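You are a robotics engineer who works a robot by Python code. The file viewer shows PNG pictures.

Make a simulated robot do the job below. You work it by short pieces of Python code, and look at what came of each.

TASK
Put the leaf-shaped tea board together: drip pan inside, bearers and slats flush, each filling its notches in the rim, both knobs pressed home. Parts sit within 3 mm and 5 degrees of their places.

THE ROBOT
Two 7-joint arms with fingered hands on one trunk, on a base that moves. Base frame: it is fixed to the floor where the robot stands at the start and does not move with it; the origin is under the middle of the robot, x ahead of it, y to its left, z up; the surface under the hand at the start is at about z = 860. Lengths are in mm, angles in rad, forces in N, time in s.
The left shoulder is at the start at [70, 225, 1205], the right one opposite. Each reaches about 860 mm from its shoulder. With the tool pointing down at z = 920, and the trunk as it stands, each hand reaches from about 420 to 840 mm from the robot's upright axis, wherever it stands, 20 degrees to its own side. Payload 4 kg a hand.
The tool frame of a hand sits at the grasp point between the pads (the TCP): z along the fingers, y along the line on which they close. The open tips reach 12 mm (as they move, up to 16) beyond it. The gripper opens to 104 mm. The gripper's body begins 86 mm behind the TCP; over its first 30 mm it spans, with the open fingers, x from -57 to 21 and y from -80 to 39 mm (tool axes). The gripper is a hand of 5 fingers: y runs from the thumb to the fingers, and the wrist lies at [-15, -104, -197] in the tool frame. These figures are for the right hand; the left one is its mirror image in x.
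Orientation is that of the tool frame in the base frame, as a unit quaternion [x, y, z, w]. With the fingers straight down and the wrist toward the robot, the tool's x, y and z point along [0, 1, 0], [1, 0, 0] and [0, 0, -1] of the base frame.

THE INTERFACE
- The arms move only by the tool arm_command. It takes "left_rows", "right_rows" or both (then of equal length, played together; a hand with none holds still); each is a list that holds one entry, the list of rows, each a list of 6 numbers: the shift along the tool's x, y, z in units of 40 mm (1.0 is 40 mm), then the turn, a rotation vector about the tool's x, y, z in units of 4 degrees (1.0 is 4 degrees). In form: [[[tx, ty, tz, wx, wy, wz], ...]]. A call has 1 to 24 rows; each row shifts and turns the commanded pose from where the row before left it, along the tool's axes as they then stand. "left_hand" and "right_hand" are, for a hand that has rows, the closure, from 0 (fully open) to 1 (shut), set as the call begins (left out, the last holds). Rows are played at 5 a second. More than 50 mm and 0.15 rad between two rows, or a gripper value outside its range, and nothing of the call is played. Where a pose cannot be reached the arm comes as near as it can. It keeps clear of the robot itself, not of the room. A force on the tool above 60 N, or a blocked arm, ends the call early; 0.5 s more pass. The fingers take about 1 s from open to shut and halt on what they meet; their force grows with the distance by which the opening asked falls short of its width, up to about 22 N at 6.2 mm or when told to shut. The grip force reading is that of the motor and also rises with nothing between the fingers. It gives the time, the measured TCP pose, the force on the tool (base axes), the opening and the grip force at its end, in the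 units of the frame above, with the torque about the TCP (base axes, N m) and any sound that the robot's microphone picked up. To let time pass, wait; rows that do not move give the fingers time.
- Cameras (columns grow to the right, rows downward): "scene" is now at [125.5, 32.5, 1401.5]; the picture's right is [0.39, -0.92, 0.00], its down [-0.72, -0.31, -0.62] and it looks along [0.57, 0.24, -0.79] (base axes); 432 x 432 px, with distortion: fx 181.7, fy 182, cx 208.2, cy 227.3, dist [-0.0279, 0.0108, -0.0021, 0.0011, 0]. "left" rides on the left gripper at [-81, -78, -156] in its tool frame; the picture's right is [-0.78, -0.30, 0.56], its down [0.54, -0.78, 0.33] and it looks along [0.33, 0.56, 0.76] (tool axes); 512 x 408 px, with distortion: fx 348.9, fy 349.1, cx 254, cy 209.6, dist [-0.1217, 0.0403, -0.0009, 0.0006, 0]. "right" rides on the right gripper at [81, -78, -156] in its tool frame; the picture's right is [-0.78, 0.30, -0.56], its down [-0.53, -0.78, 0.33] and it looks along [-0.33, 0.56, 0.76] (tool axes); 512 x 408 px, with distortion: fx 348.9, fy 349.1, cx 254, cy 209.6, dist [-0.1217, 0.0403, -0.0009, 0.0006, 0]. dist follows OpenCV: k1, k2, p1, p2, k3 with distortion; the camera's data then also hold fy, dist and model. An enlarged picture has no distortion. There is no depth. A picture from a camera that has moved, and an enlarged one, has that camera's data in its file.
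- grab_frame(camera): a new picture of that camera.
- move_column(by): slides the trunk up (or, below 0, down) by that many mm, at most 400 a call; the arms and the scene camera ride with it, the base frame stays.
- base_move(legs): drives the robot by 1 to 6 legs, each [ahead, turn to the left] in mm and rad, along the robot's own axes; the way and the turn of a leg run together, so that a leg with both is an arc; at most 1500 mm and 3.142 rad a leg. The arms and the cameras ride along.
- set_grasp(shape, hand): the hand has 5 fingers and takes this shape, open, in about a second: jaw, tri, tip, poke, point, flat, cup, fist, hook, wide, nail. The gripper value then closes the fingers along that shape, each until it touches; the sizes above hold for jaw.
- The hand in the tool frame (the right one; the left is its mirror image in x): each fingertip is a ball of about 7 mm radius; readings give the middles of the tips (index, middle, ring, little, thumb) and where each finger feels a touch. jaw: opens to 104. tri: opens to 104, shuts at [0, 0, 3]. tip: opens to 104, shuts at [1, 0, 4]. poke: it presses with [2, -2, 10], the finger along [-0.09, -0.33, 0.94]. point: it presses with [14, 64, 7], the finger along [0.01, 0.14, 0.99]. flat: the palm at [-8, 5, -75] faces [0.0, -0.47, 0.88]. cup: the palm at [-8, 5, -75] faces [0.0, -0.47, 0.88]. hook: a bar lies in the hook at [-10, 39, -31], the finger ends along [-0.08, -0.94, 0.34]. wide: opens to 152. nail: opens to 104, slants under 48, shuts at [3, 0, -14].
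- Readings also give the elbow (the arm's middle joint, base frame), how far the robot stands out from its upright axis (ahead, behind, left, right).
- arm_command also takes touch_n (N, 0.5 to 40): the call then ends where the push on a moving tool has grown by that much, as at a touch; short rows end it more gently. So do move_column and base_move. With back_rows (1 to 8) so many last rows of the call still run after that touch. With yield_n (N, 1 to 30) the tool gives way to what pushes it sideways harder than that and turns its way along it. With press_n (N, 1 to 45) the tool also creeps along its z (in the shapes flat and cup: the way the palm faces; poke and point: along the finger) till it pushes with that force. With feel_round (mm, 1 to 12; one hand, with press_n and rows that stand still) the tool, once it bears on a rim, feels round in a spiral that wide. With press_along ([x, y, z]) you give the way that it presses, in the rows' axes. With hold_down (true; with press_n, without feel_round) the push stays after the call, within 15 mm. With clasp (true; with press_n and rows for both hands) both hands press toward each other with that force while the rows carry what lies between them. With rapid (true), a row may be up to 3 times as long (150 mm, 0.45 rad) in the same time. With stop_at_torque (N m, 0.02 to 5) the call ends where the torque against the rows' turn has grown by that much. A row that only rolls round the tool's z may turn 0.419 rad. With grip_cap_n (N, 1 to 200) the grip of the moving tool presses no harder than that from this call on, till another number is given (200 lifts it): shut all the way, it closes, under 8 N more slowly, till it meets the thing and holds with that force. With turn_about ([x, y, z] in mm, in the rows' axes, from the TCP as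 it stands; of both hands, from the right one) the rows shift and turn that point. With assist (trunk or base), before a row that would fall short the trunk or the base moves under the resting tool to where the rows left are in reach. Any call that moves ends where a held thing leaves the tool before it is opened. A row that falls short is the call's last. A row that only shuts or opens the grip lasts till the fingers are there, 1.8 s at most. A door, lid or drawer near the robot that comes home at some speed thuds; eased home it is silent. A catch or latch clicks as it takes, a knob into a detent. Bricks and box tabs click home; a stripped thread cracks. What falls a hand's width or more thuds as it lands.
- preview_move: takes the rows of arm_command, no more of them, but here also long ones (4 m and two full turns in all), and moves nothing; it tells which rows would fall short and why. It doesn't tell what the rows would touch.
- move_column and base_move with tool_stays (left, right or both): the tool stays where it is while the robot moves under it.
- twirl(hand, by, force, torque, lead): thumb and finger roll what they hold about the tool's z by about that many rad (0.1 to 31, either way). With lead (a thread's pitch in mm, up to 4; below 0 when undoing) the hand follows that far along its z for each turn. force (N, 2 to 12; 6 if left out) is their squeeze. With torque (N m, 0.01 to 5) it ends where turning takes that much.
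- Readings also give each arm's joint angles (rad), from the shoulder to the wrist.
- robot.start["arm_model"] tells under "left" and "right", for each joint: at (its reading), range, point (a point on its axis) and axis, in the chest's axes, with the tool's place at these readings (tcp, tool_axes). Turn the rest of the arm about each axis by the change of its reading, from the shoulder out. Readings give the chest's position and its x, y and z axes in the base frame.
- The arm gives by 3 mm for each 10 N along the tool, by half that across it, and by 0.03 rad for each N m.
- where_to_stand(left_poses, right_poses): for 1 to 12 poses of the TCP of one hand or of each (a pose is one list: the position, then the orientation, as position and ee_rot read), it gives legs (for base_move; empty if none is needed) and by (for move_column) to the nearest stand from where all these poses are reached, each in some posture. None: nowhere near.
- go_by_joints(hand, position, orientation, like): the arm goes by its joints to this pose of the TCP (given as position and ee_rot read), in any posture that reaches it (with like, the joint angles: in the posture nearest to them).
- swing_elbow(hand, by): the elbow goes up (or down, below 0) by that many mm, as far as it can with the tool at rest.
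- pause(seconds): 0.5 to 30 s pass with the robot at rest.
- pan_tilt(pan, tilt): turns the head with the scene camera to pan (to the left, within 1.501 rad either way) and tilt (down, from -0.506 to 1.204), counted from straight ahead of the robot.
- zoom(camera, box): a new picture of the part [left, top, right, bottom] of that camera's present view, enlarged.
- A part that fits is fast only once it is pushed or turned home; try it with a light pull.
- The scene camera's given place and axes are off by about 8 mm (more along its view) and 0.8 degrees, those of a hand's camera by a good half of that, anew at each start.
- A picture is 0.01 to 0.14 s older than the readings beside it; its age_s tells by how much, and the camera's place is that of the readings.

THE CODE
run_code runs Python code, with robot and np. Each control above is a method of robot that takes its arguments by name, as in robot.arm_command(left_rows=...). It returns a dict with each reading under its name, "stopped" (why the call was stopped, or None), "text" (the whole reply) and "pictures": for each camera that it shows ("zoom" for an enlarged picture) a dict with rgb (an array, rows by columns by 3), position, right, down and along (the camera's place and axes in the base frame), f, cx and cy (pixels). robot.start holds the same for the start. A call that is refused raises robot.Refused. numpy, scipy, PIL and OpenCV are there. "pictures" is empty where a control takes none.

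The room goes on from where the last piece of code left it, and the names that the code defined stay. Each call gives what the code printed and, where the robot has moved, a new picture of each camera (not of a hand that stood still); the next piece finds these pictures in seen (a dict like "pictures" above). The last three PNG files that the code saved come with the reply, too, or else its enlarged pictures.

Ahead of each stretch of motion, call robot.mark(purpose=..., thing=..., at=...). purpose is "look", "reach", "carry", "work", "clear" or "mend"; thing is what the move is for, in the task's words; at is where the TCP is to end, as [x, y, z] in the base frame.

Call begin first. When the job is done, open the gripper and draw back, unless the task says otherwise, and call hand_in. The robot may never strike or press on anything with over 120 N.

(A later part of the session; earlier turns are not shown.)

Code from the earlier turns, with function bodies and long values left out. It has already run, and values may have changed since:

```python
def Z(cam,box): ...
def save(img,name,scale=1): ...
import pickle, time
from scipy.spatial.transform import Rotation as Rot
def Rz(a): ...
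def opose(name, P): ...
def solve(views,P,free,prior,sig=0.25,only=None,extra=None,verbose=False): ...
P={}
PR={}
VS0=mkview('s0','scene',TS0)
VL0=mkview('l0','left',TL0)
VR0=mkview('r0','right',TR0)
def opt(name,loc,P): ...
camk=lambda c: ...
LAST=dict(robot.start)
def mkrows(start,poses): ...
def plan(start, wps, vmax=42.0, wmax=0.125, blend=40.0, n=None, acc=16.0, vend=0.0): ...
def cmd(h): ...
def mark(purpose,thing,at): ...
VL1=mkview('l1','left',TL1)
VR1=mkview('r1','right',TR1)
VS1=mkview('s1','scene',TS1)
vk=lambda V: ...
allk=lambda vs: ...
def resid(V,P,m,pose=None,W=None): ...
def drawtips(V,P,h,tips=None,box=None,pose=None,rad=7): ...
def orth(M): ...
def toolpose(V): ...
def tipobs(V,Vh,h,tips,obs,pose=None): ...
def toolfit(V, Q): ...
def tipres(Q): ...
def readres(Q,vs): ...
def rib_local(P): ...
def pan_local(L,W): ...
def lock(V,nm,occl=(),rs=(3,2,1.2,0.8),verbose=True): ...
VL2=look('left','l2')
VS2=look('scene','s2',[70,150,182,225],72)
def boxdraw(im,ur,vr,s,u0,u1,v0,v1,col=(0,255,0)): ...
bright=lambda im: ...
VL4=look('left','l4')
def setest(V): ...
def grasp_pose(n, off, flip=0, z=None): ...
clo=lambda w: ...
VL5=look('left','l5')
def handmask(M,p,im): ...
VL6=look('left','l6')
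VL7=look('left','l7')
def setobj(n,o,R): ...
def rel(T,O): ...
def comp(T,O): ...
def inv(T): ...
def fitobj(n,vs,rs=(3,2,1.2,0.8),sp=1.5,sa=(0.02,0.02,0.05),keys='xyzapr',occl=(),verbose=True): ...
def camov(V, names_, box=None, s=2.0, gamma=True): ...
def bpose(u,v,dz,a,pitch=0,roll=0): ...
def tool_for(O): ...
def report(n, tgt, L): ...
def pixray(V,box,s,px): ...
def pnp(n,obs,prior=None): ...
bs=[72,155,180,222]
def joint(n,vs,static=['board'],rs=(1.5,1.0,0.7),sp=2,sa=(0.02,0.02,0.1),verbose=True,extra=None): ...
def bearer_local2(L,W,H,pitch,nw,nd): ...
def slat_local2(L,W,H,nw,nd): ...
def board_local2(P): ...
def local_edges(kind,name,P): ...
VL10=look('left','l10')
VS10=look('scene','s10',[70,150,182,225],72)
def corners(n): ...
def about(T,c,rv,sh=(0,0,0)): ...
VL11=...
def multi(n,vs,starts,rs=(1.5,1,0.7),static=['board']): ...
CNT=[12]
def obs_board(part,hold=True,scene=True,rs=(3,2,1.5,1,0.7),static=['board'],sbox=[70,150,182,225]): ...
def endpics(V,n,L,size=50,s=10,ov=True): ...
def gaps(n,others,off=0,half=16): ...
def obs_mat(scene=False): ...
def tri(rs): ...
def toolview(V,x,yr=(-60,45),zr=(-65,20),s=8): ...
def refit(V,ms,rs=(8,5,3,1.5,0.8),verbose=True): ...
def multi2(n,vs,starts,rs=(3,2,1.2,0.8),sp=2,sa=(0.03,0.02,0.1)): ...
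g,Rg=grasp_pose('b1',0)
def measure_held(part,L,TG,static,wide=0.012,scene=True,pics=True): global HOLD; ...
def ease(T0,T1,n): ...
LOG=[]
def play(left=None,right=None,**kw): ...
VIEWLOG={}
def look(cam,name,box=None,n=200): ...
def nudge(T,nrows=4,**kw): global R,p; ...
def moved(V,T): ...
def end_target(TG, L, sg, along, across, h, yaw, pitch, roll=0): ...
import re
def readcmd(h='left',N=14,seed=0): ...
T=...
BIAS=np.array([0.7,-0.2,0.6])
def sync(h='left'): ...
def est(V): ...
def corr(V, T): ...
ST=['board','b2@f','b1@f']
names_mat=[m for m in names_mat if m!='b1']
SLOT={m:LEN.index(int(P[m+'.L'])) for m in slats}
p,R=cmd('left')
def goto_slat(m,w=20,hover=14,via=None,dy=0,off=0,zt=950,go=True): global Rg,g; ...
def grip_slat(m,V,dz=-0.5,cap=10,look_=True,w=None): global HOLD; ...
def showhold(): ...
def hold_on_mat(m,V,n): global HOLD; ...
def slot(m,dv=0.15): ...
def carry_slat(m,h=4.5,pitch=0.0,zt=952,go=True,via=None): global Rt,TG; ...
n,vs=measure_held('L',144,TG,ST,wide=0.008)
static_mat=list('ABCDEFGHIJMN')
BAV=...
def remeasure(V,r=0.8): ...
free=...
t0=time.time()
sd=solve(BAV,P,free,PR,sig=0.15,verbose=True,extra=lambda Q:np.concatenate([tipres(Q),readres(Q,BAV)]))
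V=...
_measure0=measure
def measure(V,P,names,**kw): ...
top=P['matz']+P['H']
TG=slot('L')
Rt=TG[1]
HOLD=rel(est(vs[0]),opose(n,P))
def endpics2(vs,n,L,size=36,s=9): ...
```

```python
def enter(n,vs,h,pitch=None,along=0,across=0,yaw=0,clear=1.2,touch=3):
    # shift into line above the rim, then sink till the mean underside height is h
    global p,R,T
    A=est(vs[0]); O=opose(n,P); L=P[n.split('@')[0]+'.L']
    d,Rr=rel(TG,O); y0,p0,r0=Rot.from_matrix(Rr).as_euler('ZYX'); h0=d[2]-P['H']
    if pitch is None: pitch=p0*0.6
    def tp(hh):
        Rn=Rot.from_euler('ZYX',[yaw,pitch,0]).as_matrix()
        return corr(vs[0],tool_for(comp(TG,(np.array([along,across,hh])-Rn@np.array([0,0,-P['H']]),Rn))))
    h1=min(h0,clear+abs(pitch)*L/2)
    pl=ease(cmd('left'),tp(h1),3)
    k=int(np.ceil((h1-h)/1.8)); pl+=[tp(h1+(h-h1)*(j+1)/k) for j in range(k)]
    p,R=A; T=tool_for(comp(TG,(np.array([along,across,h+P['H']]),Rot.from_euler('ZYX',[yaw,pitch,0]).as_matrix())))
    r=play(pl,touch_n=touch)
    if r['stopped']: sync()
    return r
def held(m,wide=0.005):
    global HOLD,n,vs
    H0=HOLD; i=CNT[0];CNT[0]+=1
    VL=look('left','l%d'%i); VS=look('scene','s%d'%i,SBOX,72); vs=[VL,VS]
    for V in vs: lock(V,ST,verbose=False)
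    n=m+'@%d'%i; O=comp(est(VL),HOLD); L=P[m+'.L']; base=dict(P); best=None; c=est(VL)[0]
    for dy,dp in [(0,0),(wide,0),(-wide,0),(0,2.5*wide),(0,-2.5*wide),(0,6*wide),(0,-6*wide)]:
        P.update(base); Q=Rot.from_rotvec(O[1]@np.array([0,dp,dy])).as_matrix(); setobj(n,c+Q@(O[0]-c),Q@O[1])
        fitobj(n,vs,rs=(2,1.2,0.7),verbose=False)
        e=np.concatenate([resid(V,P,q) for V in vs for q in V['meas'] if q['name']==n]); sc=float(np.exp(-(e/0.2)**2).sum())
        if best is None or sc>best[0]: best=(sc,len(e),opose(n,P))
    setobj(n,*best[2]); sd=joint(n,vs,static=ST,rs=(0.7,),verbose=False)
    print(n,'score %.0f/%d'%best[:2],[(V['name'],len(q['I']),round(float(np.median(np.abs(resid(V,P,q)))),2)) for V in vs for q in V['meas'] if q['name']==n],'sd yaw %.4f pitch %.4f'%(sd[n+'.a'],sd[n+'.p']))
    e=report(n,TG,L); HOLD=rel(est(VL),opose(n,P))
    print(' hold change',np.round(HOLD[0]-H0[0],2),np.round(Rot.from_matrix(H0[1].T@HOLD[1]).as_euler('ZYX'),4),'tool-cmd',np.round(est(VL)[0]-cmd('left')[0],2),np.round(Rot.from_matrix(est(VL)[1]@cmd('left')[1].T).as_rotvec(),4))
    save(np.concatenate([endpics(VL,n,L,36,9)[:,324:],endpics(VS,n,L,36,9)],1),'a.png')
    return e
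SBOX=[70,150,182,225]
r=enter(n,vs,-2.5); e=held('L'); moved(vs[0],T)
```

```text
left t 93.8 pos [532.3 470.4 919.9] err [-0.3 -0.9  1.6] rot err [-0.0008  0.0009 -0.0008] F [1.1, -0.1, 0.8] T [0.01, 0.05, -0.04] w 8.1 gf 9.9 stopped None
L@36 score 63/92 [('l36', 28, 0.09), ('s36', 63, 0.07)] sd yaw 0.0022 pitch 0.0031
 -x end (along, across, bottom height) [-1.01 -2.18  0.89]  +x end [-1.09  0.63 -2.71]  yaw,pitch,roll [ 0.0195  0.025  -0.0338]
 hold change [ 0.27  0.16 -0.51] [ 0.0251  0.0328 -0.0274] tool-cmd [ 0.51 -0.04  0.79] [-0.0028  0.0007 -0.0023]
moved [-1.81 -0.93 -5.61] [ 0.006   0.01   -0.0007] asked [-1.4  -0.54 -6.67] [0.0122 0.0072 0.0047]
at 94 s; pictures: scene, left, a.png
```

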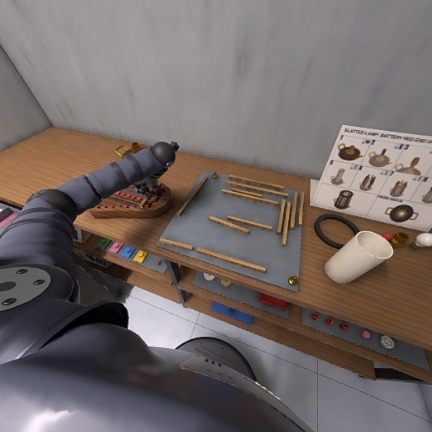

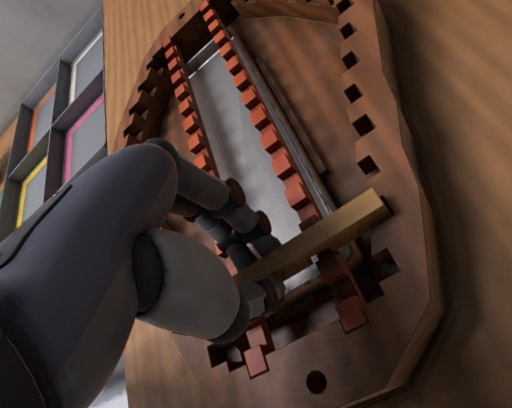

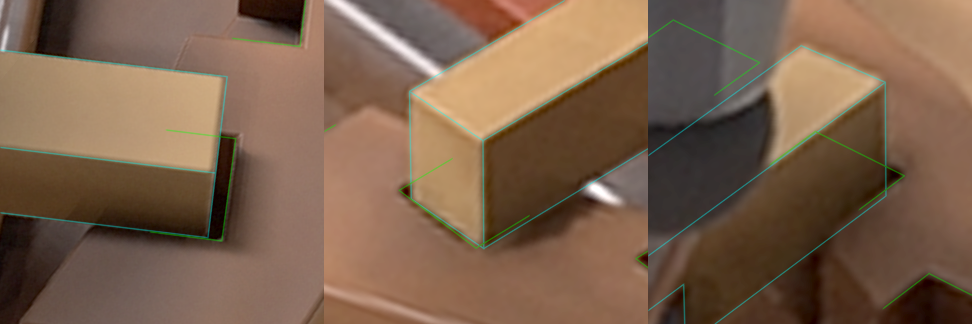

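```python
def endh(n,Q,sg,L):
    d,Rr=rel(TG,opose(n,Q)); return min((d+Rr@np.array([sg*L/2,y,-Q['H']]))[2] for y in (-6,6))
def rest(sgs):
    global HOLD
    L=P[n.split('@')[0]+'.L']
    joint(n,vs,static=ST,rs=(0.8,0.7),verbose=False,extra=lambda Q:np.array([endh(n,Q,sg,L)/0.03 for sg in sgs]))
    HOLD=rel(est(vs[0]),opose(n,P)); print([(V['name'],len(q['I']),round(float(np.median(np.abs(resid(V,P,q)))),2)) for V in vs for q in V['meas'] if q['name']==n])
    return report(n,TG,L)
e=rest([-1])
def path(steps,**kw):
    # steps: (along, across, up, yaw, pitch) from the present command, about the part's middle
    global p,R,T
    c0=cmd('left'); c=opt(n,(0,0,-8),P)
    pl=[about(c0,c,Rt@np.array([0,s[4],s[3]]),Rt@np.array(s[:3],float)) for s in steps]
    p,R=est(vs[0]); s=steps[-1]; T=about((p,R),c,Rt@np.array([0,s[4],s[3]]),Rt@np.array(s[:3],float))
    r=play(pl,**kw)
    if r['stopped']: sync()
    return r
```

```text
[('l36', 28, 0.07), ('s36', 61, 0.08)]
 -x end (along, across, bottom height) [-0.86 -1.65  0.21]  +x end [-0.91  0.66 -2.77]  yaw,pitch,roll [ 0.0161  0.0207 -0.0345]
at 94 s; pictures: none, as the robot has not moved
```

```python
mark('work','slat',cmd('left')[0]+[0.7,1,-1.5])
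r=path([(0.5,0.2,0,-0.001,0),(0.9,0.6,-0.1,-0.003,0),(0.9,1.0,-0.3,-0.005,0),(0.9,1.3,-0.7,-0.007,0),(0.9,1.2,-1.4,-0.007,0)],touch_n=4)
e=held('L'); moved(vs[0],T); showhold()
```

```text
left t 95.1 pos [533.5 472.3 917.9] err [ 0.1 -0.2  1. ] rot err [-0.0047 -0.0012  0.0022] F [0.4, -0.2, -0.2] T [-0.01, 0.04, -0.04] w 8.1 gf 10.2 stopped None
L@37 score 59/90 [('l37', 29, 0.1), ('s37', 61, 0.11)] sd yaw 0.0023 pitch 0.0031
 -x end (along, across, bottom height) [-0.09  0.07 -0.3 ]  +x end [-0.15  0.53 -4.42]  yaw,pitch,roll [ 0.0032  0.0286 -0.0243]
 hold change [ 0.07 -0.4  -0.06] [-0.0115  0.0091  0.0116] tool-cmd [ 0.59 -0.16  1.04] [-0.004   0.      0.0037]
moved [ 0.96  1.04 -1.13] [-0.0012 -0.0007 -0.001 ] asked [ 0.9   1.21 -1.4 ] [ 0.    -0.    -0.007]
hold [-1.38  0.35 -0.5 ] yaw,pitch,roll [ 0.0013  0.022  -0.0433]
at 95 s; pictures: scene, a.png
```

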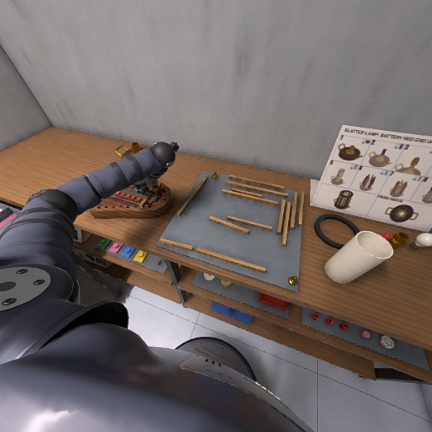

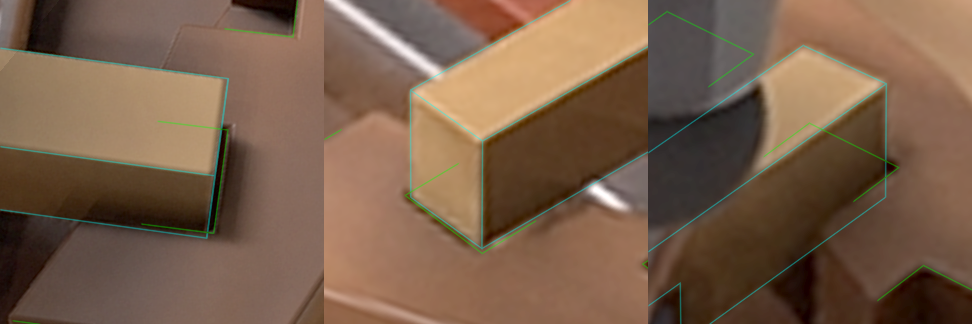

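```python
mark('carry','slat',cmd('left')[0]+[0,0,-5])
r=path([(0.1,0.1,-0.4,0,-0.008),(0.15,0.1,-1.2,0,-0.017),(0.15,0,-2.4,0,-0.025),(0.15,-0.1,-3.8,0,-0.026)],touch_n=4)
e=held('L'); moved(vs[0],T); showhold()
```

```text
left t 96.4 pos [533.9 473.2 913.3] err [0.5 0.8 0.2] rot err [-0.0016  0.0009  0.0019] F [0.7, -0.3, 0.2] T [0.02, 0.0, -0.04] w 7.8 gf 10.1 stopped None
L@38 score 58/84 [('l38', 26, 0.06), ('s38', 55, 0.11)] sd yaw 0.0029 pitch 0.0039
 -x end (along, across, bottom height) [ 0.04  0.38 -8.19]  +x end [ 0.02  0.88 -5.85]  yaw,pitch,roll [ 0.0035 -0.0162 -0.0123]
 hold change [ 0.04 -0.17 -0.05] [ 0.002  -0.0197  0.0099] tool-cmd [0.1  0.23 0.15] [-0.0019  0.001   0.0015]
moved [-0.48  0.31 -4.74] [ 0.0022 -0.0252 -0.0021] asked [-0.04 -0.1  -3.83] [-0.    -0.026  0.   ]
hold [-1.33  0.18 -0.55] yaw,pitch,roll [ 0.0041  0.0024 -0.0334]
at 96 s; pictures: scene, left, a.png
```

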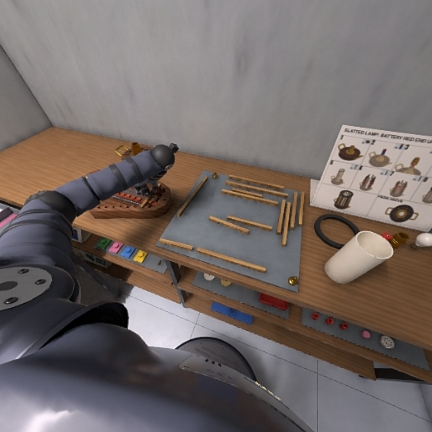

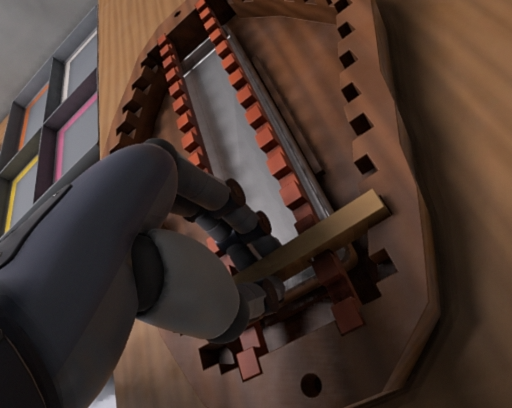

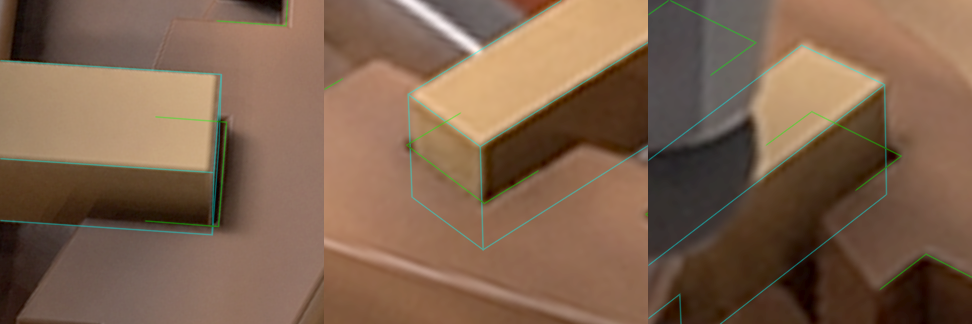

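```python
mark('carry','slat',cmd('left')[0]+[0,0,-9])
r=path([(0,-0.1,-1.2,0,0.008),(0,-0.2,-3,0,0.014),(0,-0.25,-5,0,0.015),(0,-0.25,-7,0,0.015),(0,-0.25,-8.3,0,0.015),(0,-0.25,-9.2,0,0.015)],touch_n=3)
e=held('L'); moved(vs[0],T); showhold()
```

```text
left t 97.8 pos [534.2 471.3 904.9] err [ 0.6 -0.9  1. ] rot err [ 0.003  -0.0039  0.    ] F [-0.2, -0.1, 1.1] T [-0.02, 0.01, -0.01] w 7.9 gf 9.5 stopped None
L@39 score 51/76 [('l39', 25, 0.05), ('s39', 53, 0.13)] sd yaw 0.0031 pitch 0.0040
 -x end (along, across, bottom height) [  0.07   0.37 -16.16]  +x end [  0.07   0.36 -15.6 ]  yaw,pitch,roll [-0.     -0.0039 -0.0051]
 hold change [0.16 0.14 0.3 ] [-0.0034  0.0021  0.0023] tool-cmd [ 0.39 -0.02  0.79] [ 0.0032 -0.0035  0.0014]
moved [ 0.39 -0.52 -8.54] [ 0.0048  0.0102 -0.0001] asked [ 0.11 -0.25 -9.18] [-0.     0.015  0.   ]
hold [-1.17  0.32 -0.24] yaw,pitch,roll [ 0.0006  0.0044 -0.0311]
at 98 s; pictures: scene, left, a.png
```

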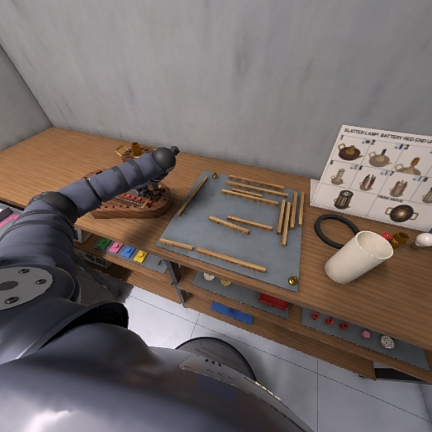

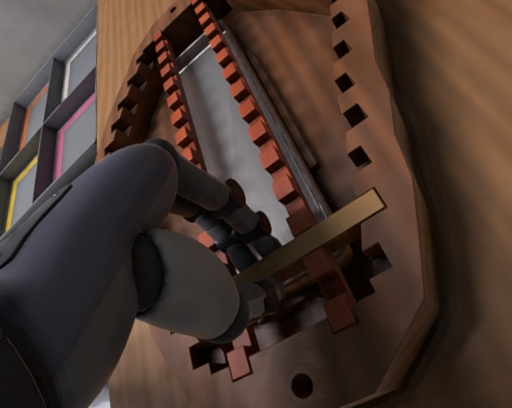

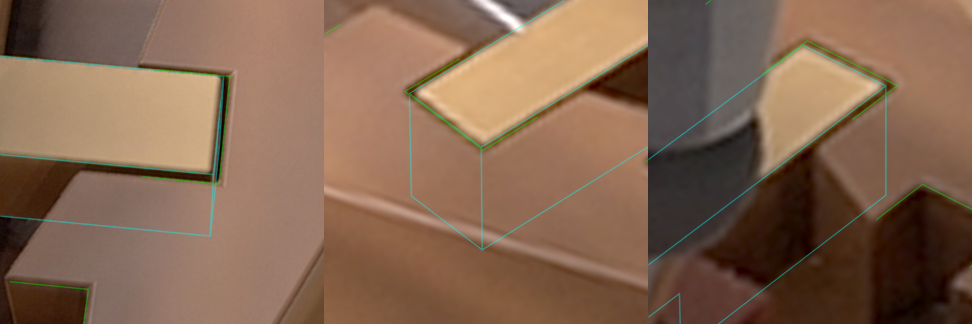

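```python
PLACED=[]
def matcheck(ms,box=[150,165,315,300]):
    i=CNT[0];CNT[0]+=1
    VS=look('scene','s%d'%i,box,72); lock(VS,[x for x in names_mat if x not in ms]+['board'],occl=names_mat,verbose=False)
    refit([VS],ms); return VS
def release(m,w=17,rise=None):
    p,R=cmd('left'); mark('clear','slat',p+[0,0,30])
    r=play([(p,R)],lh=clo(w))
    setobj(m+'@f',*bpose(0,(SLOT[m]-6.5)*26,0,0)); PLACED.append(m+'@f')
    return r
def fetch(m,w=20,zt=945,dz=-0.5,cap=10,go=True):
    # straight from the board down onto a slat that lies free
    global g,Rg,HOLD
    g,Rg=grasp_pose(m,0); p,R=cmd('left'); t=np.array([g[0],g[1],top+dz])-BIAS*[1,1,0.5]
    d=t-p; d[2]=0; u=d/np.linalg.norm(d)
    wps=[(np.array([p[0],p[1],zt-12]),R),(np.array([p[0],p[1],zt])+u*25,R),(np.array([t[0],t[1],zt-10])-u*15,Rg),(t+[0,0,32],Rg),(t,Rg)]
    pl=plan(cmd('left'),wps,blend=22,vmax=45,wmax=0.14,acc=14)
    pl=pl[:-1]+[((pl[-2][0]*0.3+pl[-1][0]*0.7),Rg),pl[-1]]
    txt=robot.preview_move(left_rows=[mkrows(cmd('left'),pl if len(pl)<=24 else [pl[int(round(i))] for i in np.linspace(0,len(pl)-1,24)])])['text']
    print(len(pl),'rows;',txt[:400] if 'every row' not in txt else 'in reach',gaps(m,names_mat),'last rows',[np.round(a[0]-t,1).tolist() for a in pl[-5:-1]])
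    if 'every row' not in txt or not go: return None
    mark('reach','slat',t)
    r=play(pl,lh=None if w is None else clo(w))
    if r['stopped']: sync(); return None
    r=play([(t,Rg)]*2,lh=1.0,grip_cap_n=cap); print(re.search(r'left_fingertips.*\n(left_touch.*)?',r['text']).group(0))
    i=CNT[0];CNT[0]+=1
    V=look('left','l%d'%i); lock(V,[x for x in names_mat if x!=m],occl=names_mat,verbose=False)
    print([(q['name'],len(q['I']),round(float(np.median(np.abs(resid(V,P,q)))),2)) for q in V['meas']],'tool-cmd',np.round(est(V)[0]-t,2))
    n=m+'@%d'%i; hold_on_mat(m,V,n); save(camov(V,[n],[170,100,512,370],2.2),'a.png')
    return V,n
VS=matcheck(['K','N','M'])
r=release('L',17)
V,n=fetch('K',w=None)
```

```text
K score 50.0/62 moved [-0.47  0.22] 0.0018
N score 50.3/59 moved [-0.04  0.12] 0.0002
M score 55.7/72 moved [-0.02  0.09] -0.0005
left t 99.1 pos [534.2 471.3 904.9] err [ 0.6 -0.9  1. ] rot err [ 0.003  -0.0039  0.    ] F [-0.2, 0.4, -0.1] T [-0.02, -0.02, -0.03] w 16.3 gf 0.1 stopped None
19 rows; in reach [('J', 22.9, [-17.0, 150.0])] last rows [[-0.5, 19.2, 51.9], [-0.0, 1.3, 29.3], [0.0, 0.0, 8.1], [0.0, 0.0, 2.4]]
left t 103.2 pos [542.1 141.6 885.8] err [ 0.6 -0.   2.9] rot err [ 0.0026 -0.0085 -0.0009] F [0.3, 0.0, 5.0] T [0.02, -0.12, 0.03] w 16.5 gf 0.2 stopped None
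left t 104.7 pos [542.1 141.5 886.7] err [ 0.6 -0.1  3.8] rot err [ 0.0026 -0.0086 -0.0024] F [-1.0, 0.0, 4.8] T [0.02, -0.13, 0.02] w 9.6 gf 9.8 stopped None
left_fingertips: [[-8.4, 10.7, 4.4], [8.5, 9.8, 3.0], [25.2, -6.9, -62.0], [36.1, -7.0, -67.7], [0.9, -12.0, 2.8]]
left_touch: [[-8.5, 4.7, 3.5], [8.1, 27.4, 0.6], -, -, [-0.1, -6.7, 3.3]]
[('A', 21, 0.12), ('B', 22, 0.13), ('C', 18, 0.15), ('D', 29, 0.2), ('E', 9, 0.08), ('J', 18, 0.25)] tool-cmd [ 0.07 -0.36  2.57]
Traceback (most recent call last):
  File "code72", line 34, in <module>
    V,n=fetch('K',w=None)
        ~~~~~^^^^^^^^^^^^
  File "code72", line 30, in fetch
    n=m+'@%d'%i; hold_on_mat(m,V,n); save(camov(V,[n],[170,100,512,370],2.2),'a.png')
                 ~~~~~~~~~~~^^^^^^^
  File "code64", line 4, in hold_on_mat
    o,R_=opose(n,P); a=P[n+'.a']; best=None
         ~~~~~^^^^^
KeyError: 'K@41.a'
at 105 s; pictures: scene, left, 753_zoom.png, 754_zoom.png, 755_zoom.png
```

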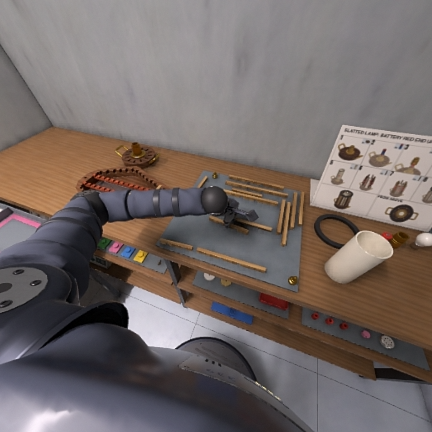

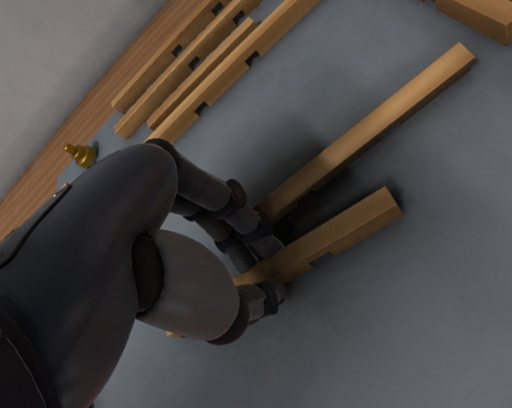

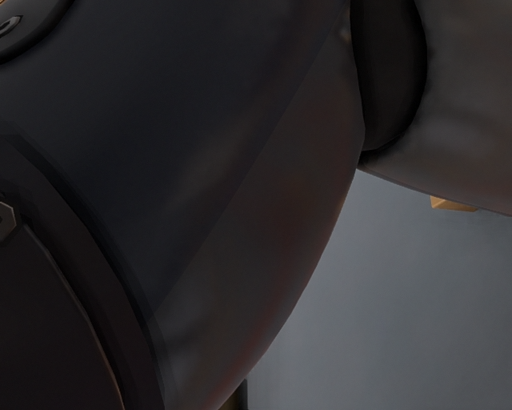

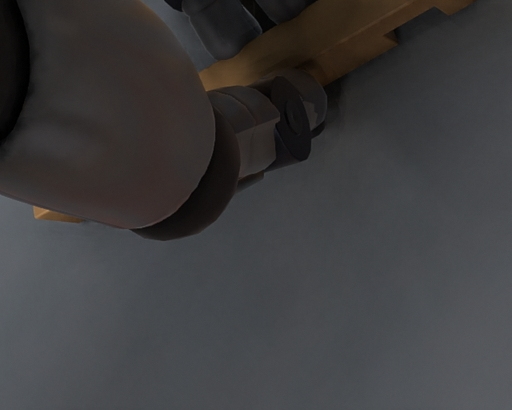

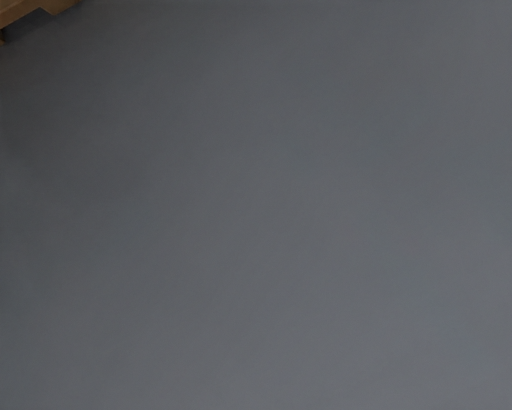

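```python
V=VIEWLOG[len(LOG)]; n='K@41'
setobj(n,*opose('K',P))
_hm=hold_on_mat
def hold_on_mat(m,V,n):
    setobj(n,*opose(m,P)); _hm(m,V,n)
hold_on_mat('K',V,n); refit([V],['J'])
A=est(V); print('J end in tool',[np.round(A[1].T@(opt('J',(-84,y,0),P)-A[0]),1) for y in (-6,6)])
save(camov(V,[n,'J'],[190,170,330,310],6),'a.png')
a=Z('scene',[205,200,245,240]); save(bright(a['rgb']),'b.png',1.6)
```

```text
score 29.1/32 hold [-0.34 -0.12  1.77] yaw,pitch,roll [-0.0142 -0.0035 -0.0169]
J score 22.7/35 moved [ 1.16 -0.21] -0.0268
J end in tool [array([15.9, 29.8,  2.1]), array([16.9, 41.7,  2.1])]
at 105 s; pictures: a.png, b.png
```

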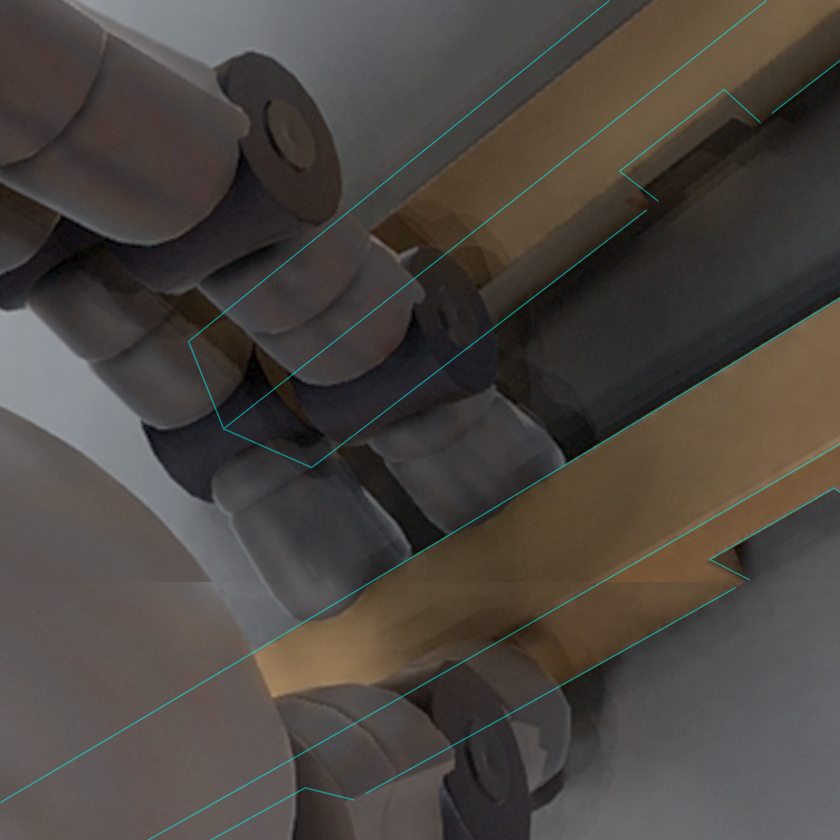

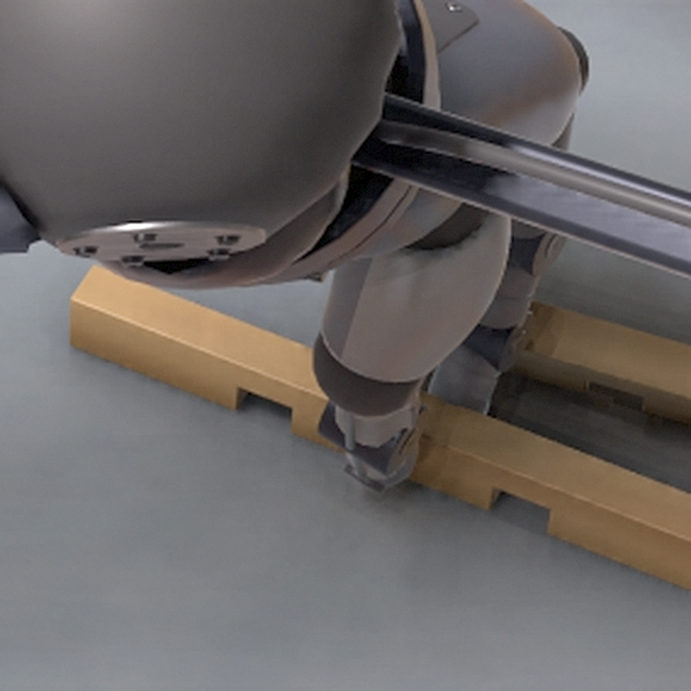

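```python
A=est(V); c0=cmd('left'); y_=Rg[:,1]
mark('mend','slat',c0[0]-12*y_)
up=A[0][2]-c0[0][2]
wps=[(c0[0]+[0,0,up+7],Rg),(c0[0]+[0,0,up+7]-12*y_,Rg),(c0[0]+[0,0,up-0.3]-12*y_,Rg)]
r=play(plan(c0,wps,vmax=4.5,acc=3,blend=3)); print(re.search(r'left_fingertips.*\n(left_touch.*)?',r['text']).group(0))
c1=cmd('left'); t=np.array([c1[0][0],c1[0][1],top-0.8])
r=play([c1,(t+[0,0,1],Rg),(t,Rg)],lh=clo(16))
r=play([(t,Rg)]*2,lh=1.0,grip_cap_n=10); print(re.search(r'left_fingertips.*\n(left_touch.*)?',r['text']).group(0))
P['K.x']-=12*y_[0];P['K.y']-=12*y_[1]
i=CNT[0];CNT[0]+=1
V=look('left','l%d'%i); lock(V,[x for x in names_mat if x not in 'KJ'],occl=names_mat,verbose=False); refit([V],['J'])
n='K@%d'%i; hold_on_mat('K',V,n); print(np.round(est(V)[0]-t,2))
save(camov(V,[n,'J'],[170,20,512,370],2.6),'a.png')
```

```text
left t 106.7 pos [529.1 141.8 886.6] err [-0.4 -0.4  1.5] rot err [ 0.0014 -0.0014 -0.0009] F [0.0, -0.4, 0.2] T [0.02, 0.0, -0.03] w 9.2 gf 10.2 stopped None
left_fingertips: [[-8.4, 10.7, 4.4], [9.0, 11.5, 4.1], [26.0, -4.4, -65.1], [36.4, -5.3, -71.1], [0.9, -12.0, 2.8]]
left_touch: [[-9.1, 5.5, 4.4], [10.1, 4.7, 3.2], -, -, [-0.9, -6.7, 3.3]]
left t 108.4 pos [529.9 143.3 883.3] err [0.4 1.1 0.4] rot err [ 0.0014 -0.0014 -0.0009] F [-0.1, 0.2, 0.5] T [0.03, 0.01, -0.01] w 14.3 gf 0.0 stopped None
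left t 109.7 pos [530.1 143.  883.4] err [0.6 0.8 0.5] rot err [ 0.0014 -0.0014 -0.0009] F [0.1, -0.5, -0.2] T [-0.02, 0.01, 0.0] w 7.0 gf 9.6 stopped None
left_fingertips: [[-8.4, 10.0, 4.5], [8.8, 9.7, 3.7], [23.6, -6.9, -61.6], [36.9, -7.4, -66.4], [0.3, -11.5, 3.3]]
left_touch: [[-8.1, 4.4, 4.4], [8.6, 5.0, 3.9], -, -, [0.2, -7.3, 3.6]]
J score 46.3/51 moved [-1.09  0.71] -0.002
score 27.4/32 hold [-0.42 -0.03 -0.39] yaw,pitch,roll [-0.0163 -0.0029 -0.0315]
[ 0.7  -0.14  0.42]
at 110 s; pictures: scene, left, a.png
```

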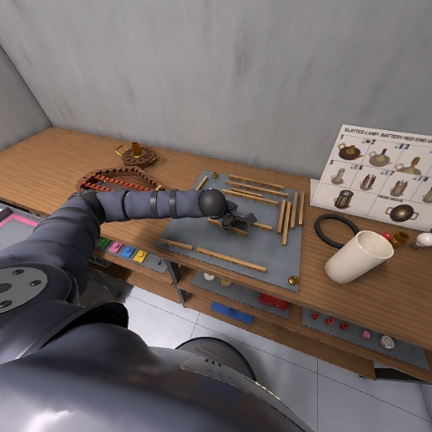

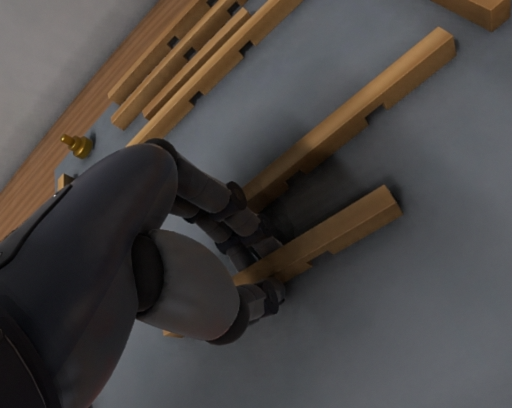

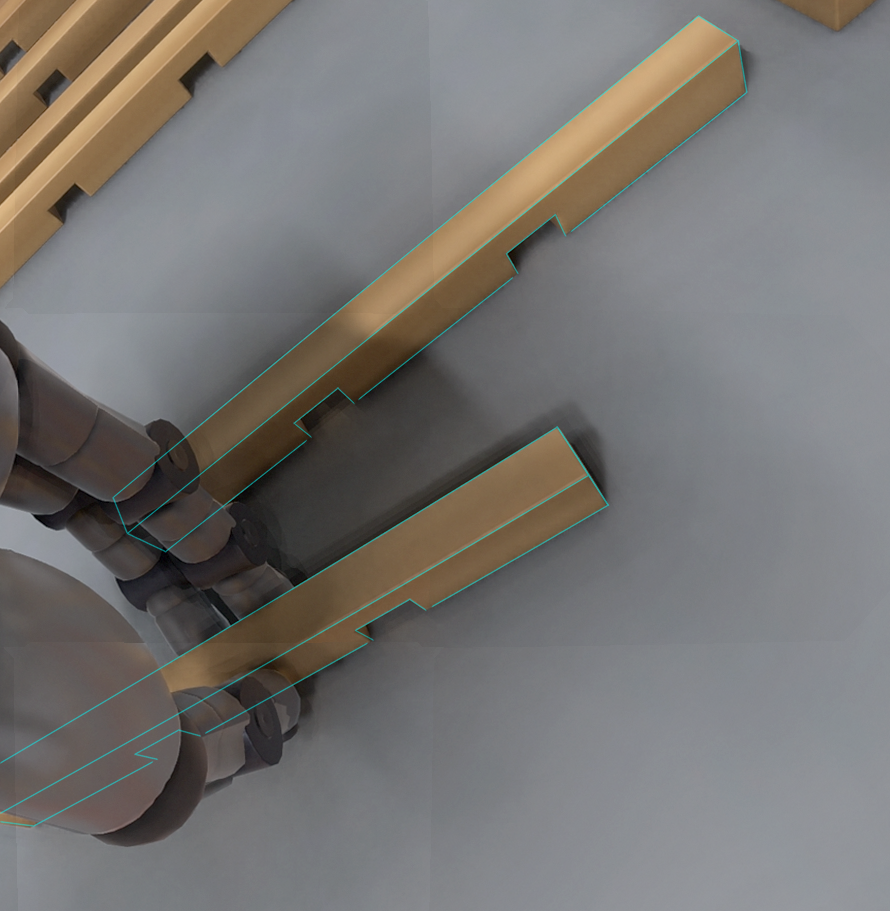

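```python
def held(m,free=False,wide=0.005,scene=True):
    # free: the part hangs free, so its height and pitch in the fingers are those of the grasp
    global HOLD,n,vs
    H0=HOLD; i=CNT[0];CNT[0]+=1; st=ST+PLACED
    VL=look('left','l%d'%i); vs=[VL]
    if scene: vs.append(look('scene','s%d'%i,SBOX,72))
    for V in vs: lock(V,st,verbose=False,rs=(2.5,1.5,0.8))
    n=m+'@%d'%i; O=comp(est(VL),HOLD); L=P[m+'.L']; base=dict(P); best=None; c=est(VL)[0]
    for dy,dp in [(0,0),(1.5*wide,0),(-1.5*wide,0),(0,2.5*wide),(0,-2.5*wide),(0,6*wide),(0,-6*wide)]:
        P.update(base); Q=Rot.from_rotvec(O[1]@np.array([0,dp,dy])).as_matrix(); setobj(n,c+Q@(O[0]-c),Q@O[1])
        fitobj(n,vs,rs=(2,1.2,0.7),verbose=False)
        e=np.concatenate([resid(V,P,q) for V in vs for q in V['meas'] if q['name']==n]); sc=float(np.exp(-(e/0.2)**2).sum())
        if best is None or sc>best[0]: best=(sc,len(e),opose(n,P))
    setobj(n,*best[2]); sd=joint(n,vs,static=st,rs=(0.7,),verbose=False)
    show=lambda:[(V['name'],len(q['I']),round(float(np.median(np.abs(resid(V,P,q)))),2)) for V in vs for q in V['meas'] if q['name']==n]
    print(n,'score %.0f/%d'%best[:2],show(),'sd yaw %.4f pitch %.4f'%(sd[n+'.a'],sd[n+'.p']))
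    e=report(n,TG,L)
    if free:
        def ex(Q):
            h=rel(toolfit(VL,Q),opose(n,Q)); return np.array([(h[0][2]-HOLD0[0][2])/0.05,Rot.from_matrix(HOLD0[1].T@h[1]).as_euler('ZYX')[1]/0.0005])
        joint(n,vs,static=st,rs=(1.0,0.7),verbose=False,extra=ex); print(' with the grasp height and pitch',show()); e=report(n,TG,L)
    HOLD=rel(est(VL),opose(n,P))
    print(' hold vs grasp',np.round(HOLD[0]-HOLD0[0],2),np.round(Rot.from_matrix(HOLD0[1].T@HOLD[1]).as_euler('ZYX'),4),'tool-cmd',np.round(est(VL)[0]-cmd('left')[0],2),np.round(Rot.from_matrix(est(VL)[1]@cmd('left')[1].T).as_rotvec(),4))
    save(np.concatenate([endpics(VL,n,L,36,9)[:,324:]]+[endpics(V,n,L,36,9) for V in vs[1:]],1),'a.png')
    return e
BIAS=np.array([0.5,-0.1,0.2])
def slot(m,dv=0.2): return bpose(0,(SLOT[m]-6.5)*26+dv,0,0)
HOLD0=HOLD
r=carry_slat('K',h=4.0)
e=held('K',free=True)
```

```text
19 rows; in reach
left t 113.9 pos [532.6 499.4 925.6] err [-0.2  1.2  1.4] rot err [ 0.0045  0.0047 -0.0003] F [-0.3, -0.5, 0.5] T [0.01, -0.01, -0.02] w 7.2 gf 10.4 stopped None
left_fingertips: [[-8.2, 9.5, 3.8], [8.8, 9.7, 3.7], [24.7, -5.7, -65.2], [36.1, -6.0, -71.3], [0.8, -12.3, 3.0]]
left_touch: [[-7.9, 4.6, 4.1], [9.5, 4.8, 3.6], -, -, [0.4, -7.3, 3.4]] [1.038, 1.023, -1.066, 1.522, 0.679, -1.897, 1.951]
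K@43 score 73/101 [('l43', 32, 0.08), ('s43', 69, 0.06)] sd yaw 0.0021 pitch 0.0027
 -x end (along, across, bottom height) [-0.56  0.29  8.1 ]  +x end [-0.66  0.16  2.61]  yaw,pitch,roll [-0.0009  0.0352  0.0007]
 with the grasp height and pitch [('l43', 30, 0.19), ('s43', 67, 0.08)]
 -x end (along, across, bottom height) [-0.12  3.61  4.44]  +x end [-0.18 -0.85  3.71]  yaw,pitch,roll [-0.0286  0.0046 -0.0009]
 hold vs grasp [-0.23  0.42 -0.  ] [-0.0294  0.0001 -0.0049] tool-cmd [0.14 0.85 0.26] [0.0038 0.0046 0.0008]
at 114 s; pictures: scene, left, a.png
```

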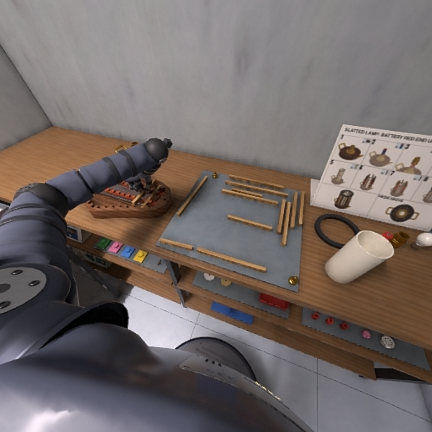

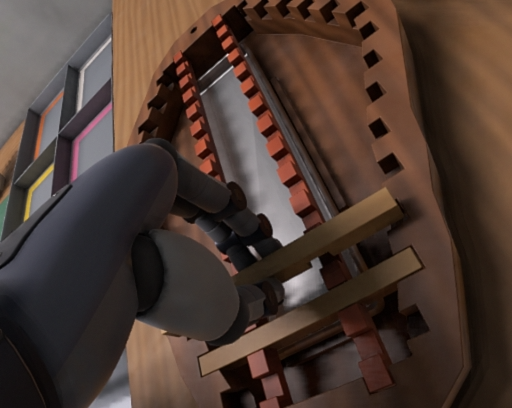

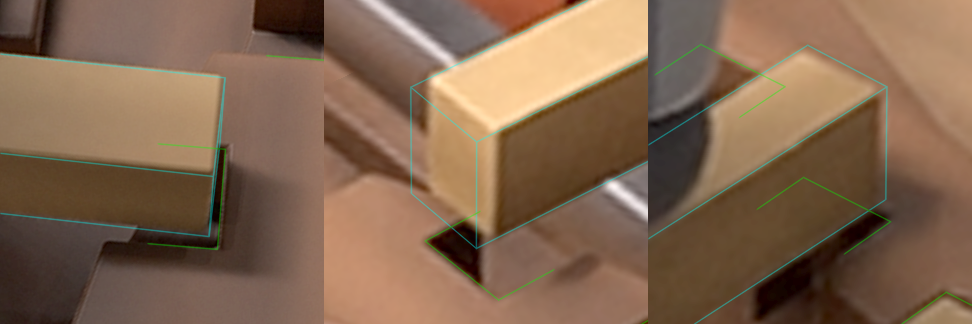

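```python
def refree():
    global HOLD
    st=ST+PLACED; O=opose(n,P); L=P[n.split('@')[0]+'.L']; best=None; c=est(vs[0])[0]
    for dy,dp in [(0,0),(0.028,0.03),(0.014,0.015),(-0.014,-0.015)]:
        Q=Rot.from_rotvec(O[1]@np.array([0,dp,dy])).as_matrix(); setobj(n,c+Q@(O[0]-c),Q@O[1]); fitobj(n,vs,rs=(2,1.2,0.7),verbose=False)
        e=np.concatenate([resid(V,P,q) for V in vs for q in V['meas'] if q['name']==n]); sc=float(np.exp(-(e/0.2)**2).sum())
        if best is None or sc>best[0]: best=(sc,len(e),opose(n,P))
    setobj(n,*best[2]); joint(n,vs,static=st,rs=(0.7,),verbose=False); HOLD=rel(est(vs[0]),opose(n,P)); return report(n,TG,L)
def slot(m,dv=0.3): return bpose(0,(SLOT[m]-6.5)*26+dv,0,0)
TG=slot('K'); e=refree()
r=enter(n,vs,-3.8,pitch=0.018); e=held('K'); moved(vs[0],T)
```

```text
-x end (along, across, bottom height) [-0.57  0.17  8.11]  +x end [-0.67  0.05  2.61]  yaw,pitch,roll [-0.0007  0.0353  0.0008]
left t 115.9 pos [532.7 498.2 920.1] err [-0.5  0.1  5. ] rot err [ 0.007   0.0021 -0.0013] F [-0.6, -0.2, 1.7] T [0.01, -0.01, 0.01] w 6.0 gf 10.4 stopped stopped in row 7 (left hand): the force on the tool changed by as much as was asked; the commanded pose now lies on the row's line, as far along as the tool got
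n 24 rms 0.28 spread [0.35 0.18 0.27]
K@44 score 50/90 [('l44', 23, 0.19), ('s44', 67, 0.09)] sd yaw 0.0028 pitch 0.0032
 -x end (along, across, bottom height) [-0.59  2.23  3.81]  +x end [-0.8  -4.1  -1.17]  yaw,pitch,roll [-0.0406  0.0319  0.0115]
 hold vs grasp [ 0.24 -1.55 -2.2 ] [-0.0402  0.0475  0.0065] tool-cmd [ 0.46 -0.26  0.29] [ 0.0042  0.0025 -0.0031]
moved [ 0.4  -0.38 -4.79] [ 0.     -0.0197 -0.0014] asked [ 0.11 -0.1  -9.17] [-0.0008 -0.0173  0.0008]
at 116 s; pictures: scene, left, a.png
```

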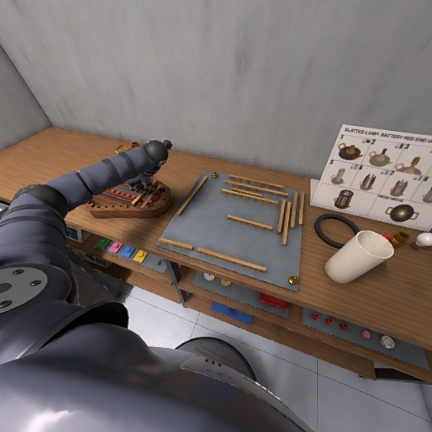

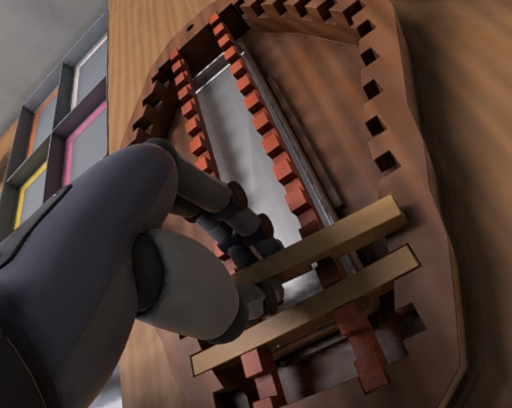

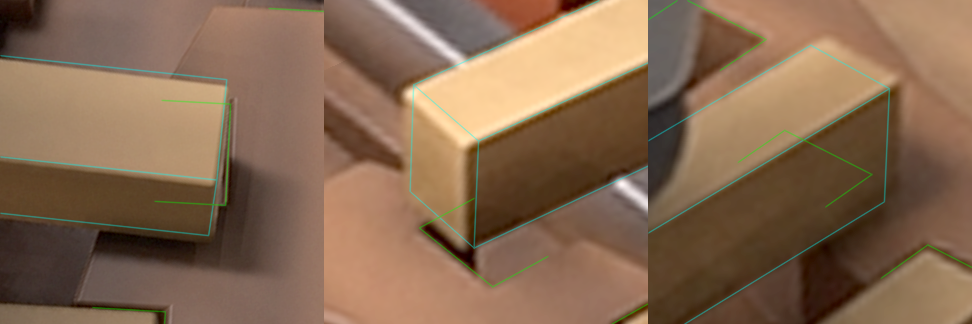

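```python
print(re.search(r'left_grip_width.*\n.*\n.*\nleft_fingertips.*\n(left_touch.*)?',LAST['text']).group(0))
def widefit(rolls=(0,),yaws=(-0.03,-0.015,0,0.015,0.03),pitches=(-0.02,0,0.02),dvs=(0,)):
    global HOLD
    st=ST+PLACED; O=opose(n,P); L=P[n.split('@')[0]+'.L']; best=None; c=opt(n,(0,0,-6),P)
    for dy in yaws:
      for dp in pitches:
        for dr in rolls:
          for dv in dvs:
            Q=Rot.from_rotvec(O[1]@np.array([dr,dp,dy])).as_matrix(); setobj(n,c+Q@(O[0]-c)+O[1][:,1]*dv,Q@O[1]); fitobj(n,vs,rs=(2,1.2,0.7),verbose=False,sa=(0.03,0.03,0.1))
            e=np.concatenate([resid(V,P,q) for V in vs for q in V['meas'] if q['name']==n]); sc=float(np.exp(-(e/0.2)**2).sum())
            if best is None or sc>best[0]: best=(sc,len(e),opose(n,P))
    setobj(n,*best[2]); joint(n,vs,static=st,rs=(0.7,),verbose=False); HOLD=rel(est(vs[0]),opose(n,P)); print('score %.0f/%d'%best[:2])
    print(' hold vs grasp',np.round(HOLD[0]-HOLD0[0],2),np.round(Rot.from_matrix(HOLD0[1].T@HOLD[1]).as_euler('ZYX'),4))
    save(np.concatenate([endpics(vs[0],n,L,36,9)[:,324:]]+[endpics(V,n,L,36,9) for V in vs[1:]],1),'a.png')
    return report(n,TG,L)
e=widefit(rolls=(-0.08,0,0.08),yaws=(-0.02,0,0.02),pitches=(-0.02,0))
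save(camov(vs[0],[n],[170,150,450,380],3.4),'b.png')
```

```text
left_grip_width: 6.0
left_gripper_force: 10.4
left_shape: tri
left_fingertips: [[-9.0, 8.7, 3.4], [7.7, 10.5, 4.2], [24.5, -4.1, -66.5], [36.1, -6.0, -71.3], [0.8, -12.3, 3.0]]
left_touch: [[-8.8, 3.9, 4.3], [8.6, 6.3, 3.5], -, -, [0.9, -7.0, 2.5]]
score 69/97
 hold vs grasp [-0.27 -1.   -1.56] [-0.0671  0.0189 -0.0003]
 -x end (along, across, bottom height) [0.42 4.83 0.94]  +x end [ 0.06 -5.73  0.4 ]  yaw,pitch,roll [-0.0677  0.0034  0.0053]
at 116 s; pictures: a.png, b.png
```

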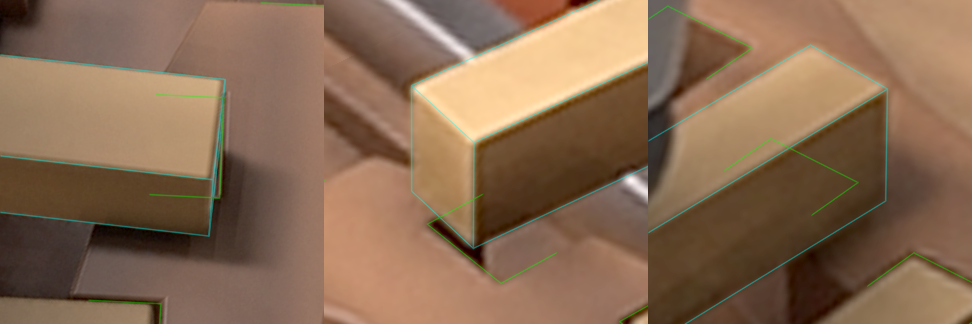

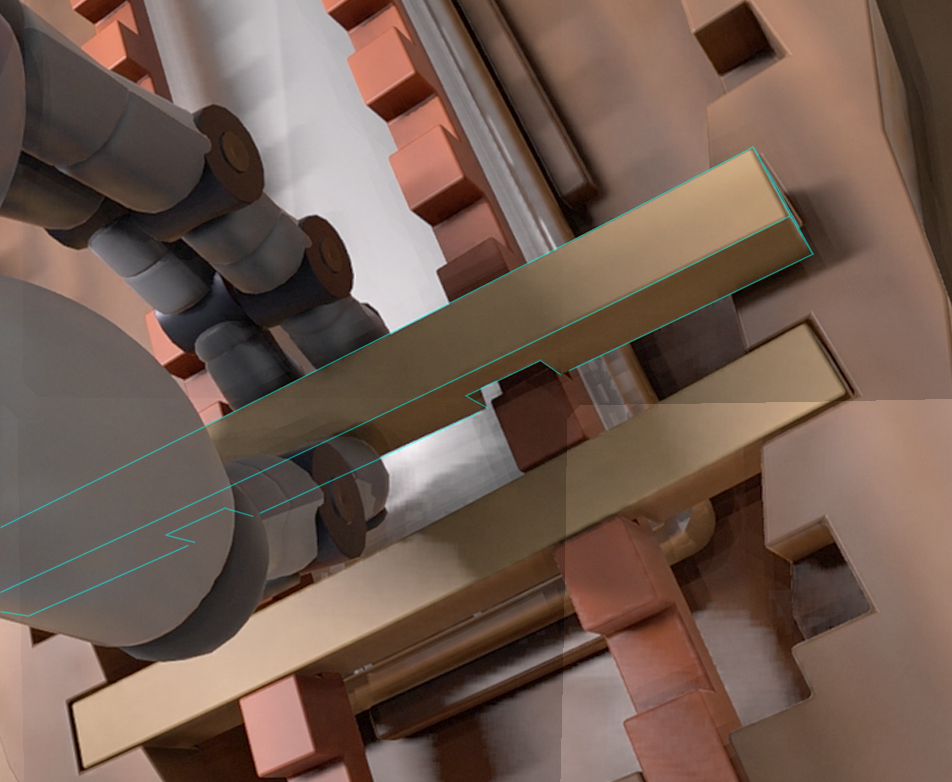

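```python
def fingers(): print(re.search(r'left_grip_width.*\n.*\n.*\nleft_fingertips.*\n(left_touch.*)?',LAST['text']).group(0).replace('\n',' | ').replace('left_',''))
c0=cmd('left'); mark('mend','slat',c0[0]+[0,0,3])
r=play([c0]*2,lh=clo(7),grip_cap_n=200); fingers()
if LAST['left_gripper_force']>4:
    r=play(ease(c0,(c0[0]+[0,0,3.5],c0[1]),3)); fingers()
e=held('K'); e=widefit(yaws=(0,0.02,0.04,0.06),pitches=(-0.02,0,0.02))
```

```text
left t 116.8 pos [532.8 498.6 919.9] err [-0.  -0.4  0.6] rot err [ 0.0062  0.0028 -0.003 ] F [-0.2, 0.2, 0.8] T [-0.01, 0.01, 0.03] w 6.3 gf 0.1 stopped None
grip_width: 6.3 | gripper_force: 0.1 | shape: tri | fingertips: [[-9.0, 9.8, 4.7], [7.5, 13.1, 4.8], [24.5, -4.1, -66.5], [36.1, -6.0, -71.3], [0.5, -13.6, 2.9]] | touch: [[-9.2, 3.6, 3.5], [9.3, 5.6, 4.6], -, -, [1.5, -7.8, 4.0]]
K@45 score 72/100 [('l45', 31, 0.07), ('s45', 69, 0.08)] sd yaw 0.0026 pitch 0.0031
 -x end (along, across, bottom height) [0.47 4.85 0.93]  +x end [ 0.11 -5.69  0.4 ]  yaw,pitch,roll [-0.0676  0.0034  0.0102]
 hold vs grasp [-0.2  -1.35 -1.75] [-0.0674  0.0191  0.0045] tool-cmd [0.54 0.07 0.08] [ 0.0045  0.0023 -0.0027]
score 73/100
 hold vs grasp [-0.2  -1.35 -1.76] [-0.0672  0.0193  0.0041]
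 -x end (along, across, bottom height) [0.46 4.85 0.94]  +x end [ 0.11 -5.67  0.38]  yaw,pitch,roll [-0.0675  0.0036  0.0098]
at 117 s; pictures: scene, a.png
```

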